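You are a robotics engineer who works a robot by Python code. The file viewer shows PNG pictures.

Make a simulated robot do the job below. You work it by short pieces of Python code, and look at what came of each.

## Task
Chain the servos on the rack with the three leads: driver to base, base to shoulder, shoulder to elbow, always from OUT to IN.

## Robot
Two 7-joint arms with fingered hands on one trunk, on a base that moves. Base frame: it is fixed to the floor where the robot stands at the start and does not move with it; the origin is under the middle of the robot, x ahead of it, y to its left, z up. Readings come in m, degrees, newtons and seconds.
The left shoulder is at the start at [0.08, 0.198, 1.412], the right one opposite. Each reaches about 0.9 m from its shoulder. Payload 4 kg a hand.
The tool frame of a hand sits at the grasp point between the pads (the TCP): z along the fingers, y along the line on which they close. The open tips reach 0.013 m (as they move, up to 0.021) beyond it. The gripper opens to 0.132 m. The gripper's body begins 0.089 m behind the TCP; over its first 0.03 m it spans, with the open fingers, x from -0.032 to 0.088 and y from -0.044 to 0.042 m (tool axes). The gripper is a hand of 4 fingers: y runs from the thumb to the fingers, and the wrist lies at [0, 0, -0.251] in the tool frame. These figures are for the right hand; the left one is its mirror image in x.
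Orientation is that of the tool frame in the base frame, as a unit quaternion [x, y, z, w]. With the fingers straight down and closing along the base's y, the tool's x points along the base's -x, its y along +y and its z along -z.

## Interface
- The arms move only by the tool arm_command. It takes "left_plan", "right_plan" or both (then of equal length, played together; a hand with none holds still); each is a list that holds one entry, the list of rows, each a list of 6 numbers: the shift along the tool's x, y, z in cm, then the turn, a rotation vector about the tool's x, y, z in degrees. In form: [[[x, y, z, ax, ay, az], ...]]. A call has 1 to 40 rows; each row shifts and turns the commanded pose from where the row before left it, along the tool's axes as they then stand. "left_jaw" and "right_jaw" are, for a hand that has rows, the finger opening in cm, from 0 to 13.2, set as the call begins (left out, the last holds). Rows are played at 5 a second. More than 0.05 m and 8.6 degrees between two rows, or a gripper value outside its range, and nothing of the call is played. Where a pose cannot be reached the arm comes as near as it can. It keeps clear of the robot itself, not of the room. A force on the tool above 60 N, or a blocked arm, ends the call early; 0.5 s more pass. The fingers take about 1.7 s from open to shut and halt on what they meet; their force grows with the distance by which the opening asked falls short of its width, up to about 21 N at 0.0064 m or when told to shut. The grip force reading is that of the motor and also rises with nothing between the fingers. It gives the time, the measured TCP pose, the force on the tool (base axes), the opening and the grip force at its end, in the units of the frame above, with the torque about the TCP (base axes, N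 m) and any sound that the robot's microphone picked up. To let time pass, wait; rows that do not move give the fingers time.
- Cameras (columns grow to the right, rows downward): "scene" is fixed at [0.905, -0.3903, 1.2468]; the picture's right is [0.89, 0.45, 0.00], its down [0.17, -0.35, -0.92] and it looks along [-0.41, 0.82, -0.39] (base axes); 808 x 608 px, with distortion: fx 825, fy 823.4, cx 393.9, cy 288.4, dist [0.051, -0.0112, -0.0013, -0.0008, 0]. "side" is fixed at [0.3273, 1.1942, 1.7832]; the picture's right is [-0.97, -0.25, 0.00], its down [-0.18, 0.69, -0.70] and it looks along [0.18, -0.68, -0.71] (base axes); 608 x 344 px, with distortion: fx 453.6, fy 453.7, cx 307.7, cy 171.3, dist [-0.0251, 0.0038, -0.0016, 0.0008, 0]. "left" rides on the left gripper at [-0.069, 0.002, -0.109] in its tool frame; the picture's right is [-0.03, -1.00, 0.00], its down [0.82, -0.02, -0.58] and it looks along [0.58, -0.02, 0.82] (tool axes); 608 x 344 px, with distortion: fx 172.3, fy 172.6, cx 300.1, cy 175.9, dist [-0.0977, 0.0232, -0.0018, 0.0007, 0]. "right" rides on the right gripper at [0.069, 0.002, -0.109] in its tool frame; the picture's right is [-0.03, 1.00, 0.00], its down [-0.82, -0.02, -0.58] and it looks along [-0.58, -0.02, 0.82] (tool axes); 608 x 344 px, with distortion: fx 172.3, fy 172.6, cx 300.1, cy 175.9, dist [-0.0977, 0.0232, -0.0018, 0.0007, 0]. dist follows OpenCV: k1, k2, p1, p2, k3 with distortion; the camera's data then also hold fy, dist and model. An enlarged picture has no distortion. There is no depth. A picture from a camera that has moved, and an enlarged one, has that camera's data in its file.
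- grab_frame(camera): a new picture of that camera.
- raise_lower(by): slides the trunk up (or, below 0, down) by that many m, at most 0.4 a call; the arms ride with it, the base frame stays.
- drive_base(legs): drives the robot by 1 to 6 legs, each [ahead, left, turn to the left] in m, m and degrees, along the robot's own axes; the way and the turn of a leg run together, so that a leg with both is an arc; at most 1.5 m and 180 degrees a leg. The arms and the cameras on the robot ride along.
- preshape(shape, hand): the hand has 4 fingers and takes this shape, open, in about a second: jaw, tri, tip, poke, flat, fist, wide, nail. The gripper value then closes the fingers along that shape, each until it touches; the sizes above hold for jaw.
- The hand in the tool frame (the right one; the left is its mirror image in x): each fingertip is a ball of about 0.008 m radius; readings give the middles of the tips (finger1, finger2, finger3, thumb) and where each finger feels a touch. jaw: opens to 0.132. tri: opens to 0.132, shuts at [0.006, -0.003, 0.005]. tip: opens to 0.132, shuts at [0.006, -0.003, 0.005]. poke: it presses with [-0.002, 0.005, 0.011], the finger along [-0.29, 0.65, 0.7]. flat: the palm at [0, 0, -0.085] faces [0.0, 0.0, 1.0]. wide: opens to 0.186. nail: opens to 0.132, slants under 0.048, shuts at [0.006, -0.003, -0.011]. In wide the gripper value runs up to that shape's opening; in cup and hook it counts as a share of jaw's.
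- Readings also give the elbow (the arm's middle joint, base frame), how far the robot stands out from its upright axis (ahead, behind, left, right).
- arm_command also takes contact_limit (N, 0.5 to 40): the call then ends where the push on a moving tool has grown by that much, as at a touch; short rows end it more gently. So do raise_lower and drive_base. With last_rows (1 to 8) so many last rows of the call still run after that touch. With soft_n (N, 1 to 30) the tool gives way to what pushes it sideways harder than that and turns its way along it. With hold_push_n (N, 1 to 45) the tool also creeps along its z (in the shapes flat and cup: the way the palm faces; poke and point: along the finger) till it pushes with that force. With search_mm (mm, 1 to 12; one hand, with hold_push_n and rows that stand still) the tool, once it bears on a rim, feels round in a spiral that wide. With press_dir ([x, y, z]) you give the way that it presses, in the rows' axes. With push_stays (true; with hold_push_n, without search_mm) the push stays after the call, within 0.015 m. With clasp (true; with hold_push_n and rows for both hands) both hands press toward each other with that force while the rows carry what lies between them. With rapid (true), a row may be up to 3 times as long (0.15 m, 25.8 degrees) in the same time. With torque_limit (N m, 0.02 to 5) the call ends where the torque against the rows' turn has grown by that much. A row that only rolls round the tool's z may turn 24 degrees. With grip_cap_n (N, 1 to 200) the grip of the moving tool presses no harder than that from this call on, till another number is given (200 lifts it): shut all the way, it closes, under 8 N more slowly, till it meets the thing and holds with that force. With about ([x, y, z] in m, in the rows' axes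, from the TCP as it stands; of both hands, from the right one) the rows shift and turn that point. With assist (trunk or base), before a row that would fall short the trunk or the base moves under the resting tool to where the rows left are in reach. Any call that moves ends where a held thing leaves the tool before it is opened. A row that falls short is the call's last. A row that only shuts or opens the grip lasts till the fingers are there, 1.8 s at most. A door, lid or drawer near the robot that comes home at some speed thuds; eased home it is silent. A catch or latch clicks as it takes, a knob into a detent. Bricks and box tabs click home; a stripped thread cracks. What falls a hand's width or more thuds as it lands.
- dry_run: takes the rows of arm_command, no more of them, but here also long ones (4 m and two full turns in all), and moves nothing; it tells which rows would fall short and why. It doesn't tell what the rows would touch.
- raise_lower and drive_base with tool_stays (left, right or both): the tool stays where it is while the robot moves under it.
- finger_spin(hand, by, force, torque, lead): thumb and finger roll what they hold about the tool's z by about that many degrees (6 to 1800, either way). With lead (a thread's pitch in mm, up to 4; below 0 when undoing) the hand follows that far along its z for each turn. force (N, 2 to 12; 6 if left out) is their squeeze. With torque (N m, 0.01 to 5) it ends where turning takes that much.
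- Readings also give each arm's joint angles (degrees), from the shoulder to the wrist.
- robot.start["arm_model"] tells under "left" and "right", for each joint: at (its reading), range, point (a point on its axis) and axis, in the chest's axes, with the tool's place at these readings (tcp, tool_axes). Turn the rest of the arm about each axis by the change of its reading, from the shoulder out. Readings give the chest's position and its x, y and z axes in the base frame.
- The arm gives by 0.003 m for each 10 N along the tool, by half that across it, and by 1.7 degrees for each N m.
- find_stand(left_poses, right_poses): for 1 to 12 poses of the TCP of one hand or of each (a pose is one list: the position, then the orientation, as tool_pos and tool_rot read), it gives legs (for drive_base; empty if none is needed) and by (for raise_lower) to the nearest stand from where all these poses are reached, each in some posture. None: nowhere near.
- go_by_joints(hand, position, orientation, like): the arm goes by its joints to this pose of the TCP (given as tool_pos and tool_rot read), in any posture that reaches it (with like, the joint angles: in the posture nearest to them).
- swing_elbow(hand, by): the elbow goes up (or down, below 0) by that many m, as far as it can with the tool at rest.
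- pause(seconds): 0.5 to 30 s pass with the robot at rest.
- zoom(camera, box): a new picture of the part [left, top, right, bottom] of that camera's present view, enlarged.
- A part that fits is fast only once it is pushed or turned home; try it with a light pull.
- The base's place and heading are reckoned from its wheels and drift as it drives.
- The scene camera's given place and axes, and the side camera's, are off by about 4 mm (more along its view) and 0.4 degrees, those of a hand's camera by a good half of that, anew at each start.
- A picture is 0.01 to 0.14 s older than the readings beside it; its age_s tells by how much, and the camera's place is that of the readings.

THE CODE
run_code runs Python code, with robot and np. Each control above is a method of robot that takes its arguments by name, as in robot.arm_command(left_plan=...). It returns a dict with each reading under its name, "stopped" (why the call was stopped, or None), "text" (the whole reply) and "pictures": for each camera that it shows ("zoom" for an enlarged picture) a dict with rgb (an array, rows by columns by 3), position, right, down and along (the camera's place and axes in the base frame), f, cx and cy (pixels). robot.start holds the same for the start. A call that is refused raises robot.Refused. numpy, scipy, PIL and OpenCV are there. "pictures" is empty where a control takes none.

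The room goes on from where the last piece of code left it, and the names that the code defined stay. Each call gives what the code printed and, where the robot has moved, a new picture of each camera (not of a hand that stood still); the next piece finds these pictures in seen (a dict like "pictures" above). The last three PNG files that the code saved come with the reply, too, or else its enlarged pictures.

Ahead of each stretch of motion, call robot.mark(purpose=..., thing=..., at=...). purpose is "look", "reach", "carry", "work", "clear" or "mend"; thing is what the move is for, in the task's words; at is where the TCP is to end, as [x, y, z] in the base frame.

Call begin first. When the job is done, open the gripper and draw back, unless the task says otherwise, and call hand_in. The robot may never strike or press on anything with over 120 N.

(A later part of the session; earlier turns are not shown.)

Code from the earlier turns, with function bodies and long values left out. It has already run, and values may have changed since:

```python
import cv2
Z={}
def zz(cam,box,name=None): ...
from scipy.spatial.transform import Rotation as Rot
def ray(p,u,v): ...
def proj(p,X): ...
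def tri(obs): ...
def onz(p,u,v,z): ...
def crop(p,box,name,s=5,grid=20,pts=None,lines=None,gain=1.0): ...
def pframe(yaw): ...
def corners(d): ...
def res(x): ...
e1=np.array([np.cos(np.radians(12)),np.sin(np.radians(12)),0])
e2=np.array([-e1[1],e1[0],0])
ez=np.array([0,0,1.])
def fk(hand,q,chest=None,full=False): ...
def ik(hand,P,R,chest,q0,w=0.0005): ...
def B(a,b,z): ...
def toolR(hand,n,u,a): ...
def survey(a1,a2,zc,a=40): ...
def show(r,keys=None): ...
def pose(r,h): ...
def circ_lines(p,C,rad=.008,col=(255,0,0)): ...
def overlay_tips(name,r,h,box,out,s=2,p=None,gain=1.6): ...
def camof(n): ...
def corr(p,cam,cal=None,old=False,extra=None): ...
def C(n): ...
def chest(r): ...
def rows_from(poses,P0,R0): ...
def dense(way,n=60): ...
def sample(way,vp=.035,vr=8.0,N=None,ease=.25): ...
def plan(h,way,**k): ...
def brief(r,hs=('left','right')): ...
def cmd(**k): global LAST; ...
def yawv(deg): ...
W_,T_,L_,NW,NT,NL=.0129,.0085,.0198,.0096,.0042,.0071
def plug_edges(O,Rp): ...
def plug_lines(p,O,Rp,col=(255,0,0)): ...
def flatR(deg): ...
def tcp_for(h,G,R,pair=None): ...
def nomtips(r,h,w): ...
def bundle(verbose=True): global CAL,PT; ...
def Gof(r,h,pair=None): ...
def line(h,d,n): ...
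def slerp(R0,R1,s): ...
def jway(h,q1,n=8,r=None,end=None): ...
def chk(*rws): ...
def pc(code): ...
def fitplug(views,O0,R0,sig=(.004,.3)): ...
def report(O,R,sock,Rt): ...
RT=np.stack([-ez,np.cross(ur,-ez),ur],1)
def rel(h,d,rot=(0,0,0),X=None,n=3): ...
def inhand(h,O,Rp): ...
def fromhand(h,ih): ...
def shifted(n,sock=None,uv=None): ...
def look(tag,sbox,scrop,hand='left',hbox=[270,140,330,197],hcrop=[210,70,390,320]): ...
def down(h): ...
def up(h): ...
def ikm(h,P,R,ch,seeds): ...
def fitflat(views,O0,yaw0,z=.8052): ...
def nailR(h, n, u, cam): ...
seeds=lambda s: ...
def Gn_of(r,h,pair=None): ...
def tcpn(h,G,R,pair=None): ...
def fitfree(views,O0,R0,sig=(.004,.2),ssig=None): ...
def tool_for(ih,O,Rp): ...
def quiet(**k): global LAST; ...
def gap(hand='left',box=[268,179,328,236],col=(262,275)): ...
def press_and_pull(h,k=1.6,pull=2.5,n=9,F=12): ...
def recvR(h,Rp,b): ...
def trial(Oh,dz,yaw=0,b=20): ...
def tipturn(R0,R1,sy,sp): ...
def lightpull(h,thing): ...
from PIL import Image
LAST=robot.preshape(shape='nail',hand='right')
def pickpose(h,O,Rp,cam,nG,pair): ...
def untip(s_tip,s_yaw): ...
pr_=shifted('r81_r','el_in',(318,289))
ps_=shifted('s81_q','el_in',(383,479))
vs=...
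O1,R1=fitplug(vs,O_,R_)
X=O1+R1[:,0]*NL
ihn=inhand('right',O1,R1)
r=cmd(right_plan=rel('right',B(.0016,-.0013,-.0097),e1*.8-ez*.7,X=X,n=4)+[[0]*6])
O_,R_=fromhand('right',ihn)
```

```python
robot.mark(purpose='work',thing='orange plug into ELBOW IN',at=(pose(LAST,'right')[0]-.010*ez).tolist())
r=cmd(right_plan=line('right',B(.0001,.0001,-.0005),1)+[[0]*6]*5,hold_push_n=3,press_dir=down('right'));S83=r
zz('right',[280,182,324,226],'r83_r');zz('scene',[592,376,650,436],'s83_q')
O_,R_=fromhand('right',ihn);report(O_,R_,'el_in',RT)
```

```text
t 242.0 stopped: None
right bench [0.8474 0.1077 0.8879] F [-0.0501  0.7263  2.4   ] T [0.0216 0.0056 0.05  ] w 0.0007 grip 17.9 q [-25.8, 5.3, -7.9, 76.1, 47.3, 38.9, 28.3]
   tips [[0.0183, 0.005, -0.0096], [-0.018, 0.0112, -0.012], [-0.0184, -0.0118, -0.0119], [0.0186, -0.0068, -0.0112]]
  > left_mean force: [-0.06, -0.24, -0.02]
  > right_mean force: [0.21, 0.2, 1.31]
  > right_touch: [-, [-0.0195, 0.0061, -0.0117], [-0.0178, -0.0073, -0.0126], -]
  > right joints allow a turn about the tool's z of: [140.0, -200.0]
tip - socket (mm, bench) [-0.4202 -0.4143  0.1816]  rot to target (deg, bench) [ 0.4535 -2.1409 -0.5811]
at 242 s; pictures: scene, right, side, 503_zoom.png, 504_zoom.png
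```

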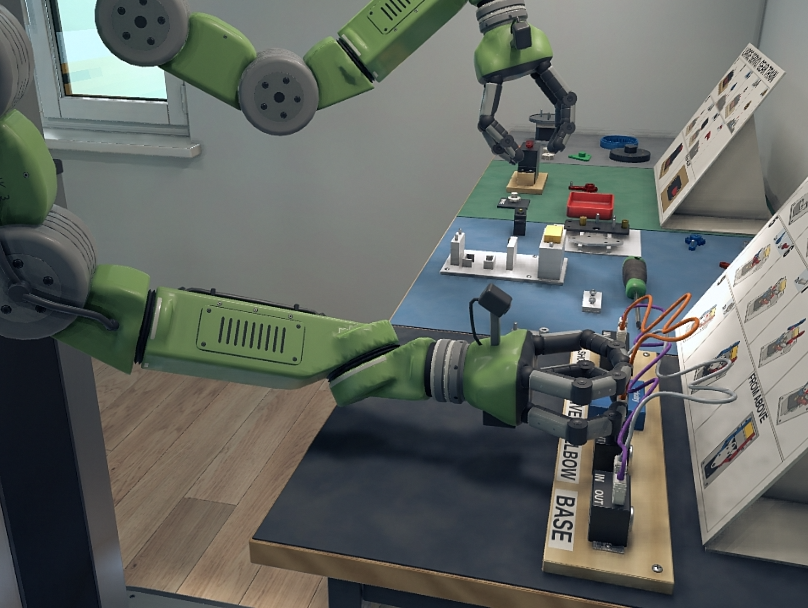

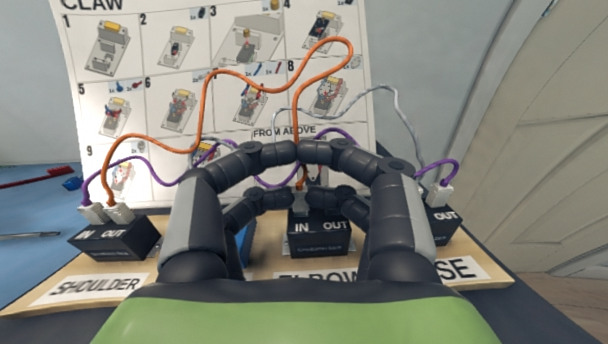

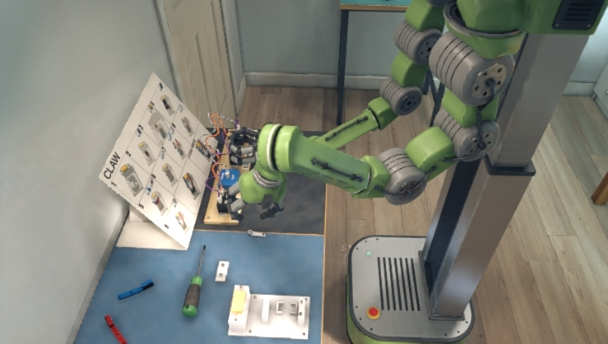

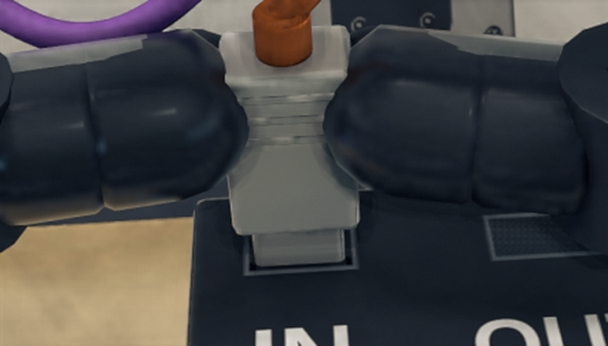

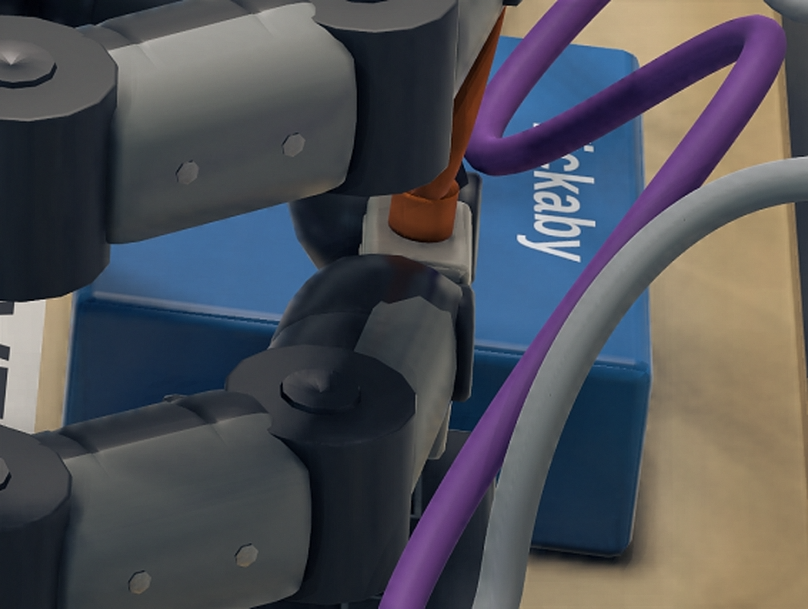

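```python
robot.mark(purpose='work',thing='orange plug into ELBOW IN',at=(pose(LAST,'right')[0]-.007*ez).tolist())
r=cmd(right_plan=[[0]*6]*2+line('right',B(-.0016,-.0006,0),3)+[[0]*6]*4,right_jaw=0,grip_cap_n=21,hold_push_n=15,press_dir=down('right'));S84=r
zz('right',[280,182,324,226],'r84_r');zz('scene',[592,376,650,436],'s84_q')
O_,R_=fromhand('right',ihn);report(O_,R_,'el_in',RT)
```

```text
t 244.0 stopped: None
right bench [0.8479 0.1081 0.8785] F [-1.4795 -0.7079 14.7   ] T [-0.0317  0.1396  0.02  ] w 0.0 grip 20.9 q [-25.8, 6.8, -8.7, 73.2, 43.9, 40.7, 31.9]
   tips [[0.0183, 0.005, -0.0096], [-0.018, 0.0112, -0.012], [-0.0184, -0.0108, -0.0119], [0.019, -0.0071, -0.01]]
  > left_mean force: [0.11, -0.24, 0.49]
  > right_mean force: [-1.08, -0.51, 12.94]
  > right_touch: [-, [-0.0194, 0.0076, -0.0123], [-0.018, -0.0058, -0.0117], -]
  > right joints allow a turn about the tool's z of: [140.0, -200.0]
  > heard: snap
tip - socket (mm, bench) [ 0.306   0.4932 -9.2638]  rot to target (deg, bench) [-0.245 -1.81  -0.531]
at 244 s; pictures: scene, right, side, 507_zoom.png, 508_zoom.png
```

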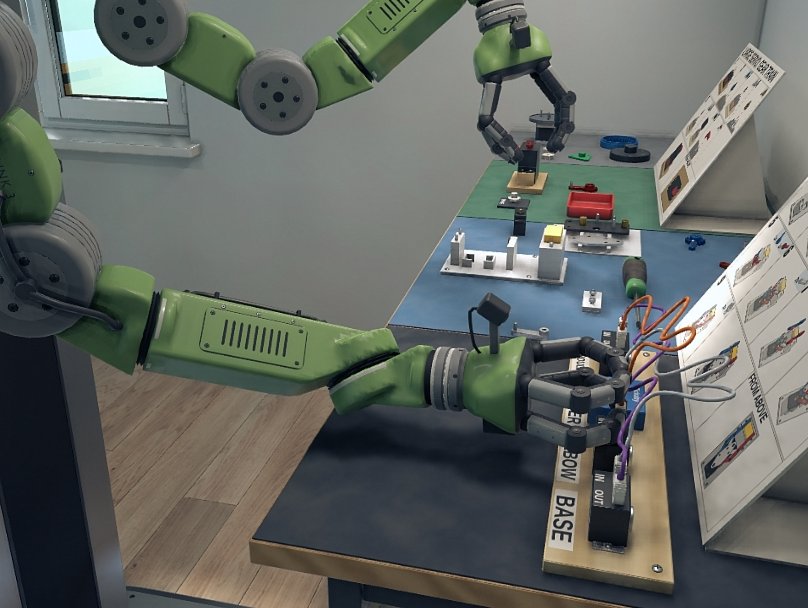

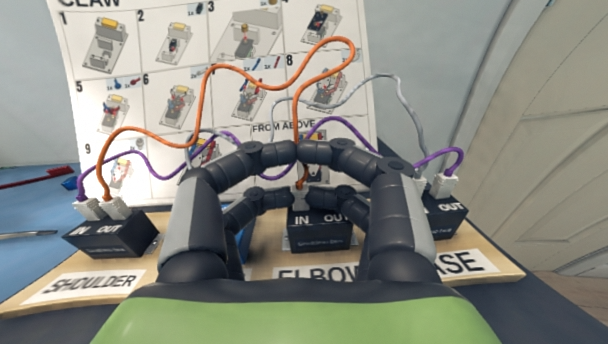

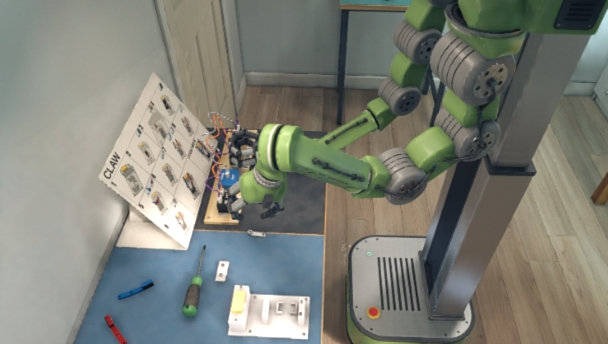

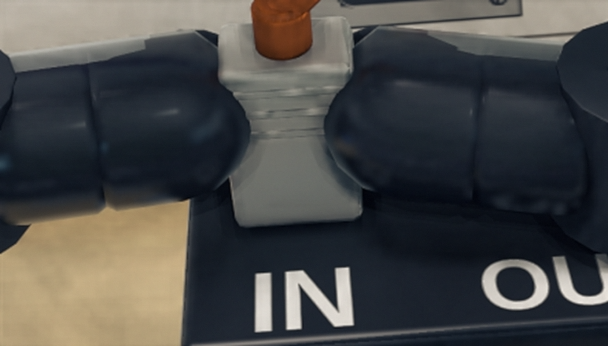

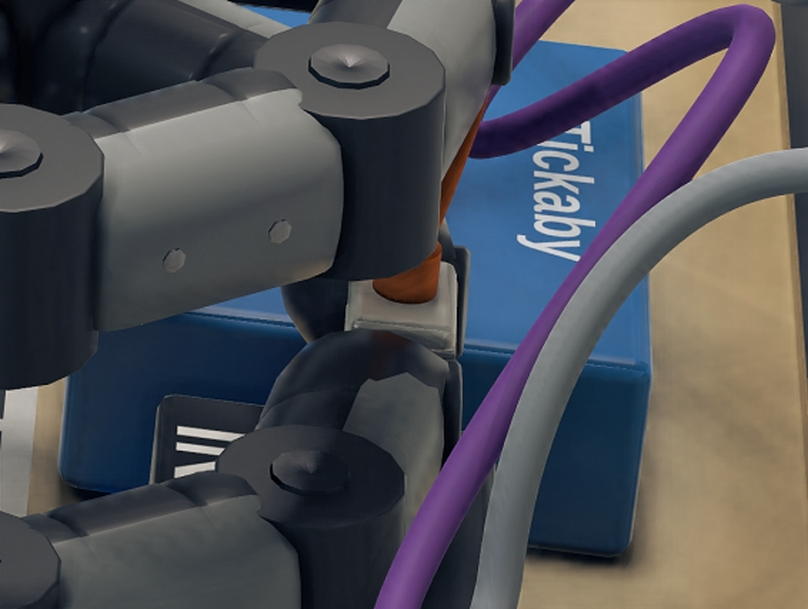

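```python
r=lightpull('right','light pull on the orange plug in ELBOW IN');S85=r
zz('right',[280,182,324,226],'r85_r');zz('scene',[592,376,650,436],'s85_q')
```

```text
t 245.1 stopped: None
right bench [0.8475 0.1077 0.8808] F [-0.6701 -0.2665  5.6   ] T [-0.0169  0.0649  0.02  ] w 0.0 grip 21.2 q [-25.8, 6.1, -8.4, 74.1, 45.1, 40.0, 30.9]
   tips [[0.0183, 0.005, -0.0096], [-0.018, 0.0112, -0.012], [-0.0184, -0.0108, -0.0119], [0.019, -0.0071, -0.01]]
  > left_mean force: [-0.05, 0.28, -0.18]
  > right_mean force: [-0.44, 0.46, 5.85]
  > right_touch: [-, [-0.0172, 0.0059, -0.0123], [-0.0177, -0.0058, -0.0118], -]
  > right joints allow a turn about the tool's z of: [140.0, -200.0]
t 247.9 stopped: stopped in row 10 (right hand): the force on the tool changed by as much as was asked; the commanded pose now lies on the row's line, as far along as the tool got
right bench [0.8462 0.1065 0.8807] F [ 0.4806  0.818  -1.5   ] T [ 0.0308 -0.0474 -0.01  ] w 0.0 grip 21.2 q [-25.8, 5.7, -8.1, 74.6, 45.4, 39.9, 30.5]
   tips [[0.0183, 0.005, -0.0096], [-0.018, 0.0112, -0.012], [-0.0184, -0.0108, -0.0119], [0.019, -0.0071, -0.01]]
  > right_touch: [-, [-0.0181, 0.0061, -0.011], [-0.0182, -0.0078, -0.0117], -]
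  > right joints allow a turn about the tool's z of: [140.0, -200.0]
  > stopped in row 10 (right hand): the force on the tool changed by as much as was asked; the commanded pose now lies on the row's line, as far along as the tool got
at 248 s; pictures: scene, side, 512_zoom.png, 513_zoom.png
```

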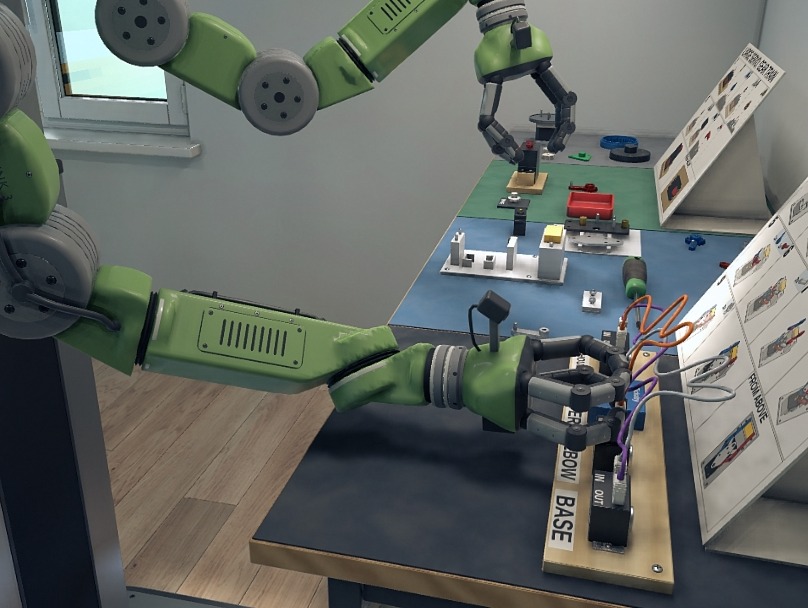

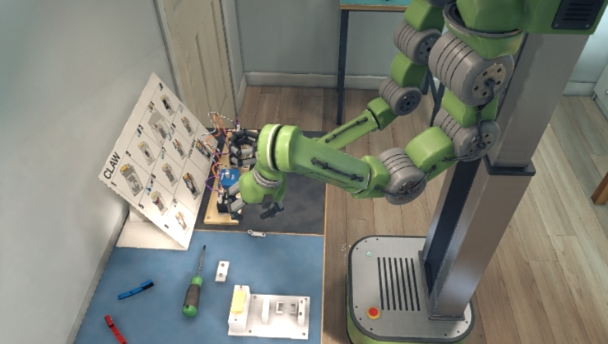

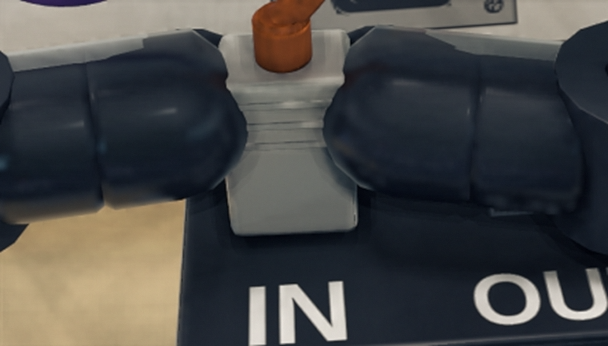

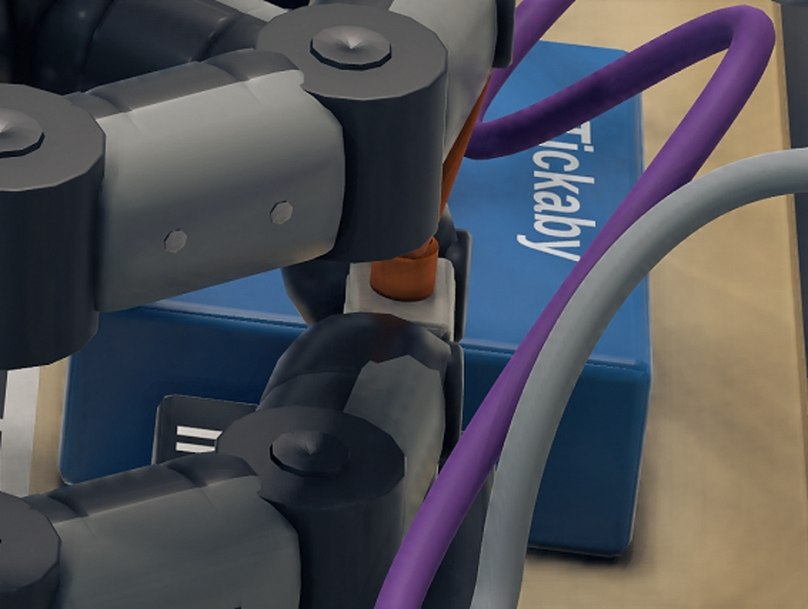

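```python
P,R=pose(LAST,'right')
Re=Rot.from_rotvec(e2*np.radians(15)).as_matrix()@R
Pe=B(.70,.115,.945)
robot.mark(purpose='clear',thing='orange plug in ELBOW IN',at=Pe.tolist())
r=cmd(right_plan=line('right',B(.0003,.0003,-.0007),1)+[[0]*6]*2,right_jaw=2.3)
P,R=pose(LAST,'right')
rw=plan('right',[(P+B(-.035,0,.002),R),(B(.76,.11,.905),slerp(R,Re,.45)),(Pe,Re)],N=11);chk(rw)
r=cmd(right_plan=rw[:4],right_jaw=2.3) if False else None
r=cmd(right_plan=rw,right_jaw=3.2);S86=r
zz('scene',[560,280,750,420],'s86_a');zz('scene',[560,390,730,520],'s86_b');zz('right',[150,30,470,180],'r86_a')
```

```text
t 249.2 stopped: None
right bench [0.8463 0.1069 0.881 ] F [-0.2519  0.258   1.    ] T [ 0.0077 -0.0119  0.04  ] w 0.0236 grip 0.0 q [-25.9, 5.7, -8.1, 74.7, 45.8, 39.8, 30.2]
   tips [[0.0171, 0.0202, -0.0113], [-0.0185, 0.0197, -0.0112], [-0.0182, -0.0199, -0.0115], [0.0192, -0.0189, -0.0108]]
  > left_mean force: [-0.39, -0.23, 0.0]
  > right_mean force: [-0.35, -0.65, 0.19]
  > right joints allow a turn about the tool's z of: [140.0, -200.0]
11 rows; max 1.78 2.15
t 251.9 stopped: None
right bench [0.6984 0.1164 0.9449] F [ 0.2226  0.5661 -0.4   ] T [-0.0551 -0.0189 -0.03  ] w 0.0295 grip 0.1 q [-45.8, -25.3, 6.6, 112.9, 93.3, 59.2, -29.4]
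   tips [[0.0176, 0.0243, -0.0094], [-0.0182, 0.0237, -0.0112], [-0.0184, -0.0239, -0.011], [0.0187, -0.0245, -0.0111]]
  > right joints allow a turn about the tool's z of: [200.0, -150.0]
at 252 s; pictures: scene, right, side, 517_zoom.png, 518_zoom.png, 519_zoom.png
```

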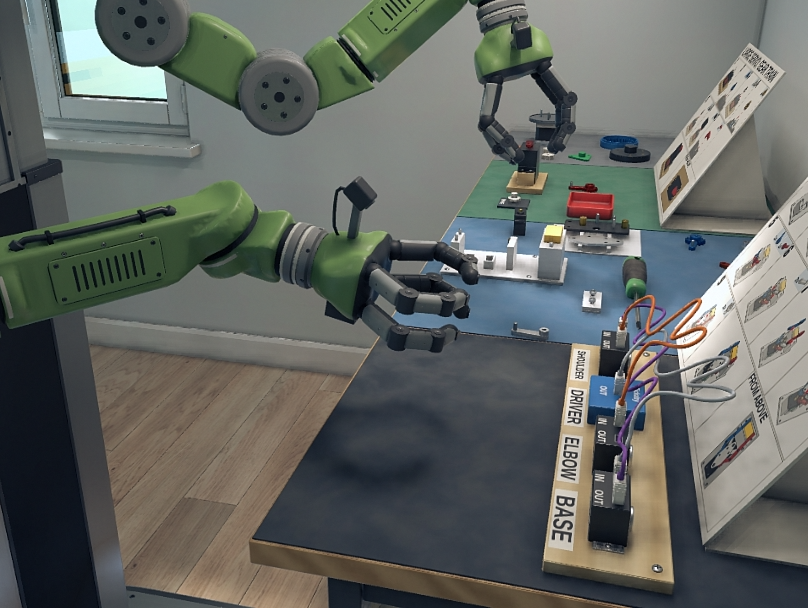

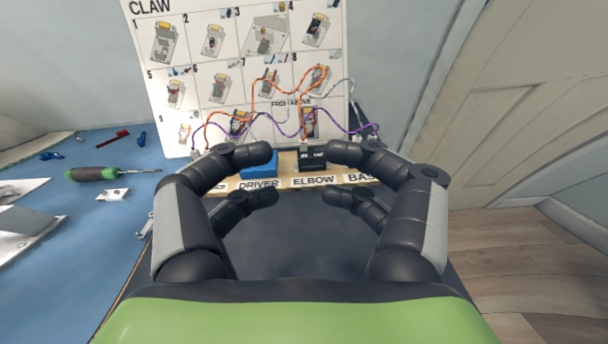

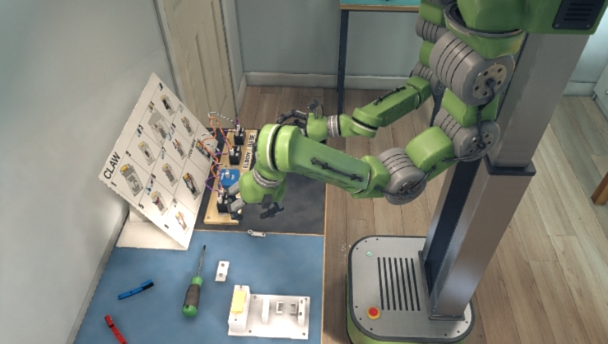

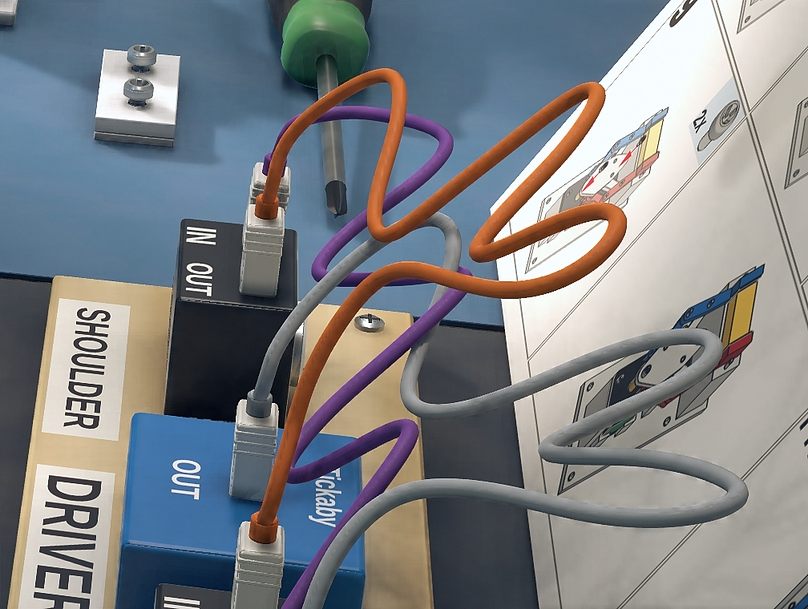

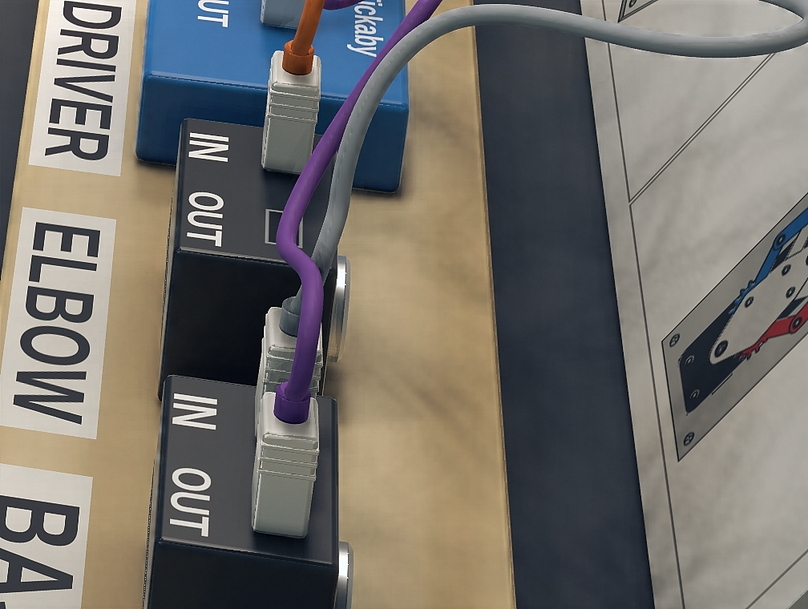

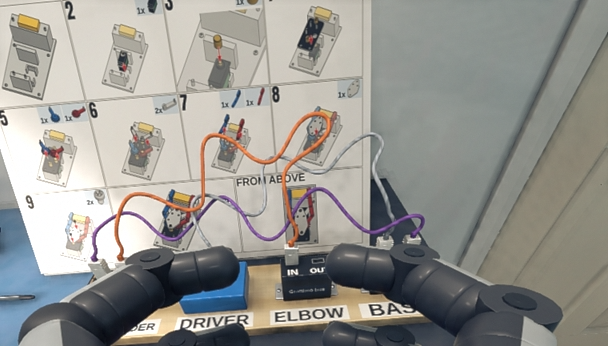

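```python
ps=robot.grab_frame(camera='scene')['pictures']['scene'];tiles=[]
for k in('drv','ba_in','ba_out','sh_in','sh_out','el_in'):
    u0,v0=proj(ps,PT[k]+.010*ez)[0];nm='s87_'+k
    zz('scene',[int(u0-32),int(v0-24),int(u0+32),int(v0+24)],nm);p=C(nm)
    L=[(proj(p,PT[k]+RT@pc(a))[0],proj(p,PT[k]+RT@pc(b))[0],(255,0,0)) for a,b in[('r++','r+-'),('r+-','r--'),('r--','r-+'),('r-+','r++'),('f++','f+-')]]
    im=crop(nm,[230,60,580,560],None,s=1,grid=0,lines=L,gain=1.2);im=np.ascontiguousarray(im);cv2.putText(im,k,(5,20),0,.7,(255,255,0),2);tiles.append(im)
Image.fromarray(np.vstack([np.hstack(tiles[:3]),np.hstack(tiles[3:])])).save('a.png')
zz('right',[340,115,400,160],'r87_b');zz('right',[180,125,240,165],'r87_s')
Image.fromarray(np.vstack([Z['r87_b']['rgb'],Z['r87_s']['rgb']])).save('b.png')
```

```text
at 252 s; pictures: a.png, b.png
```

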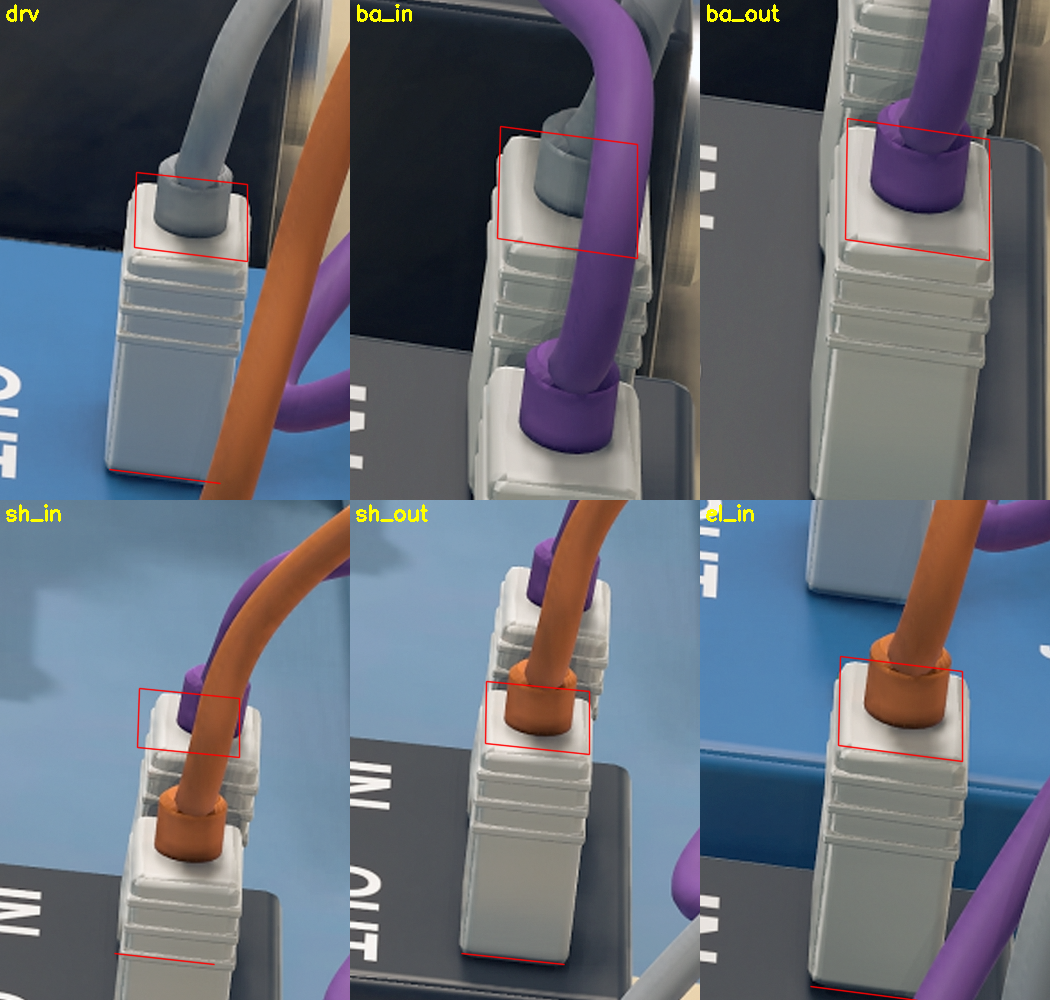

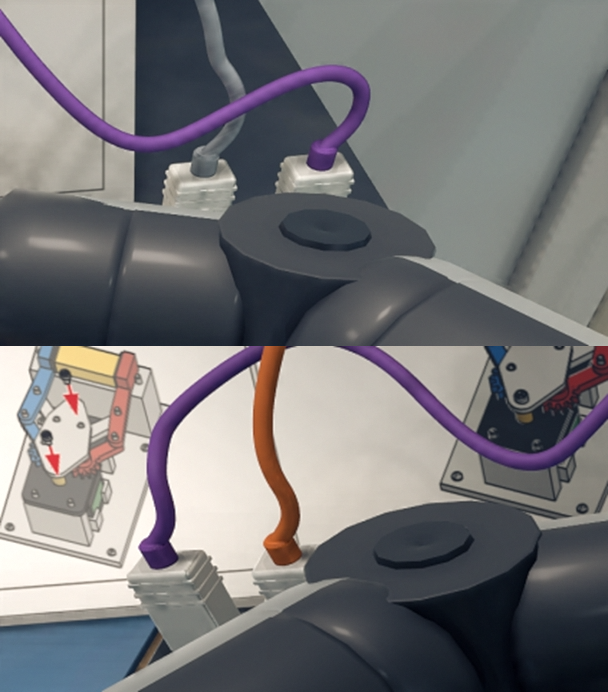

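```python
zz('left',[270,0,330,40],'l88_s')
pd_=robot.grab_frame(camera='side')['pictures']['side'];u0,v0=proj(pd_,PT['sh_in']+.01*ez)[0];print(u0,v0)
zz('side',[int(u0-18),int(v0-14),int(u0+18),int(v0+14)],'d88_s')
Image.fromarray(np.vstack([Z['l88_s']['rgb'],Z['d88_s']['rgb']])).resize((1216,1384),Image.BICUBIC).save('a.png')
p=C('s62_k');L=[(proj(p,PT['sh_in']+RT@pc(a))[0],proj(p,PT['sh_in']+RT@pc(b))[0],(255,0,0)) for a,b in[('r++','r+-'),('r+-','r--'),('r--','r-+'),('r-+','r++'),('f++','f+-')]]
crop('s62_k',[260,230,380,400],'b.png',s=5,grid=0,lines=L);
```

```text
222.18353031500573 196.7507096610496
at 252 s; pictures: a.png, b.png
```

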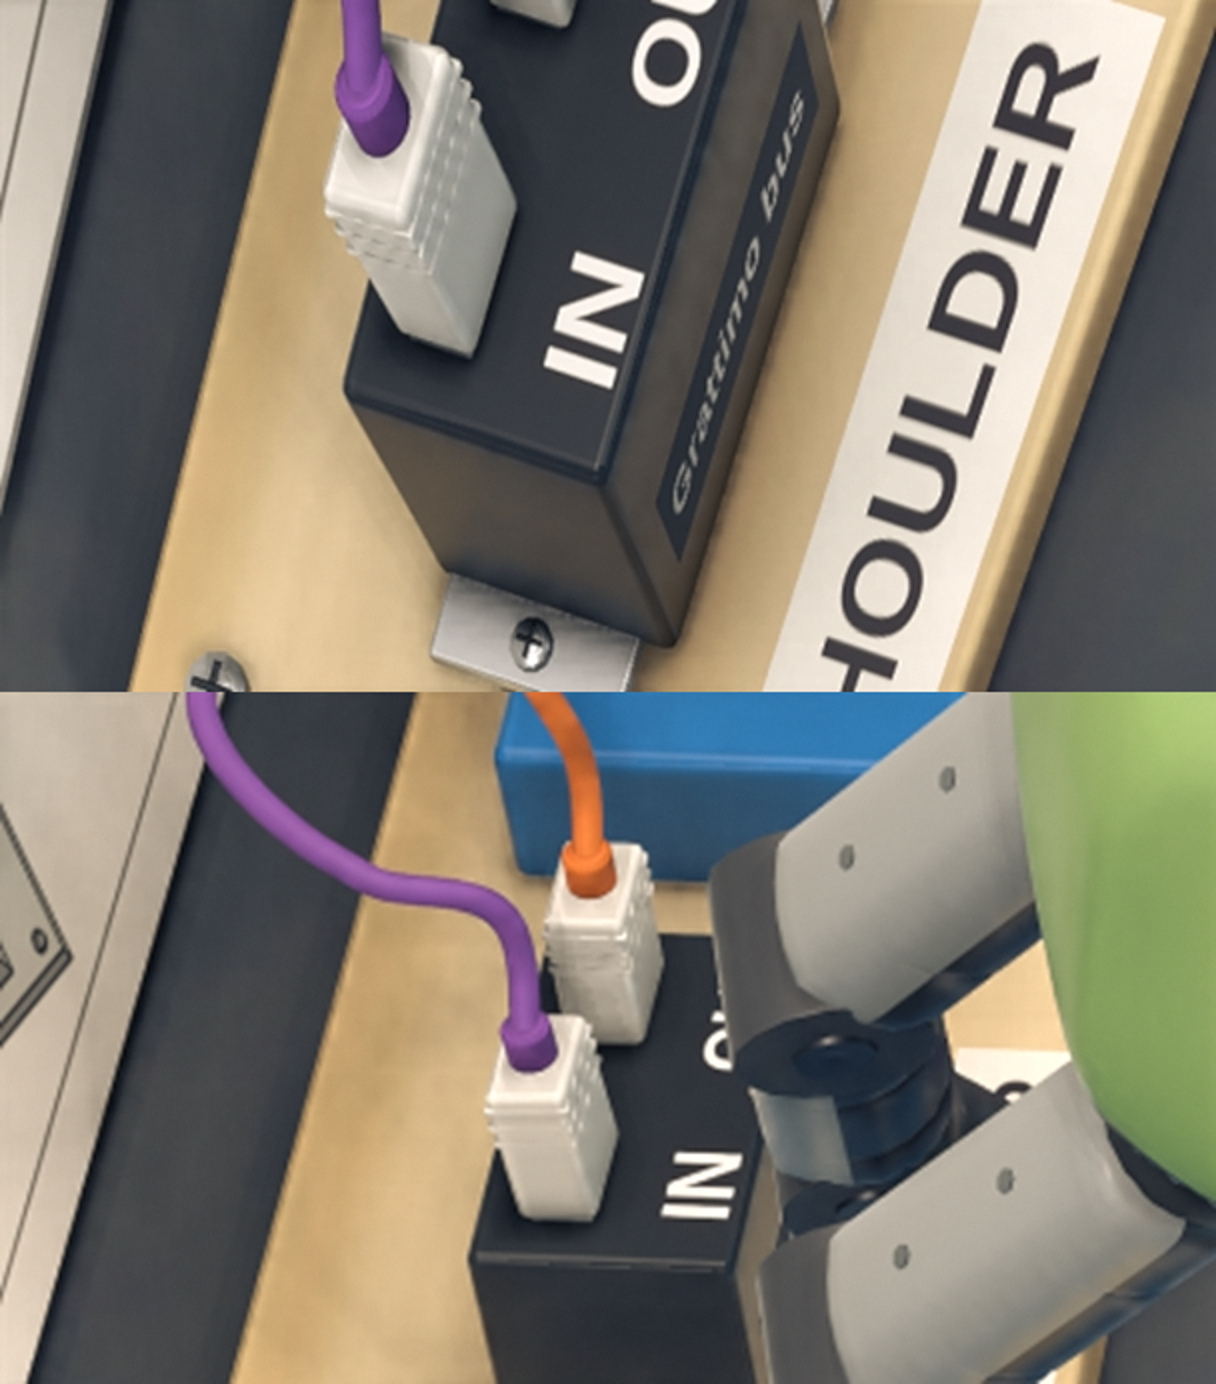

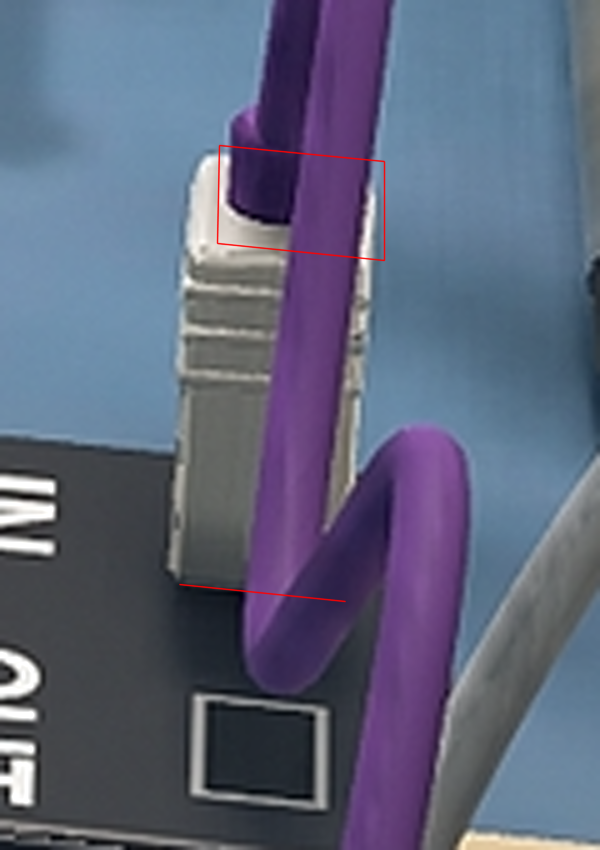

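Request:
hand_in()

```text
Handed in.
```

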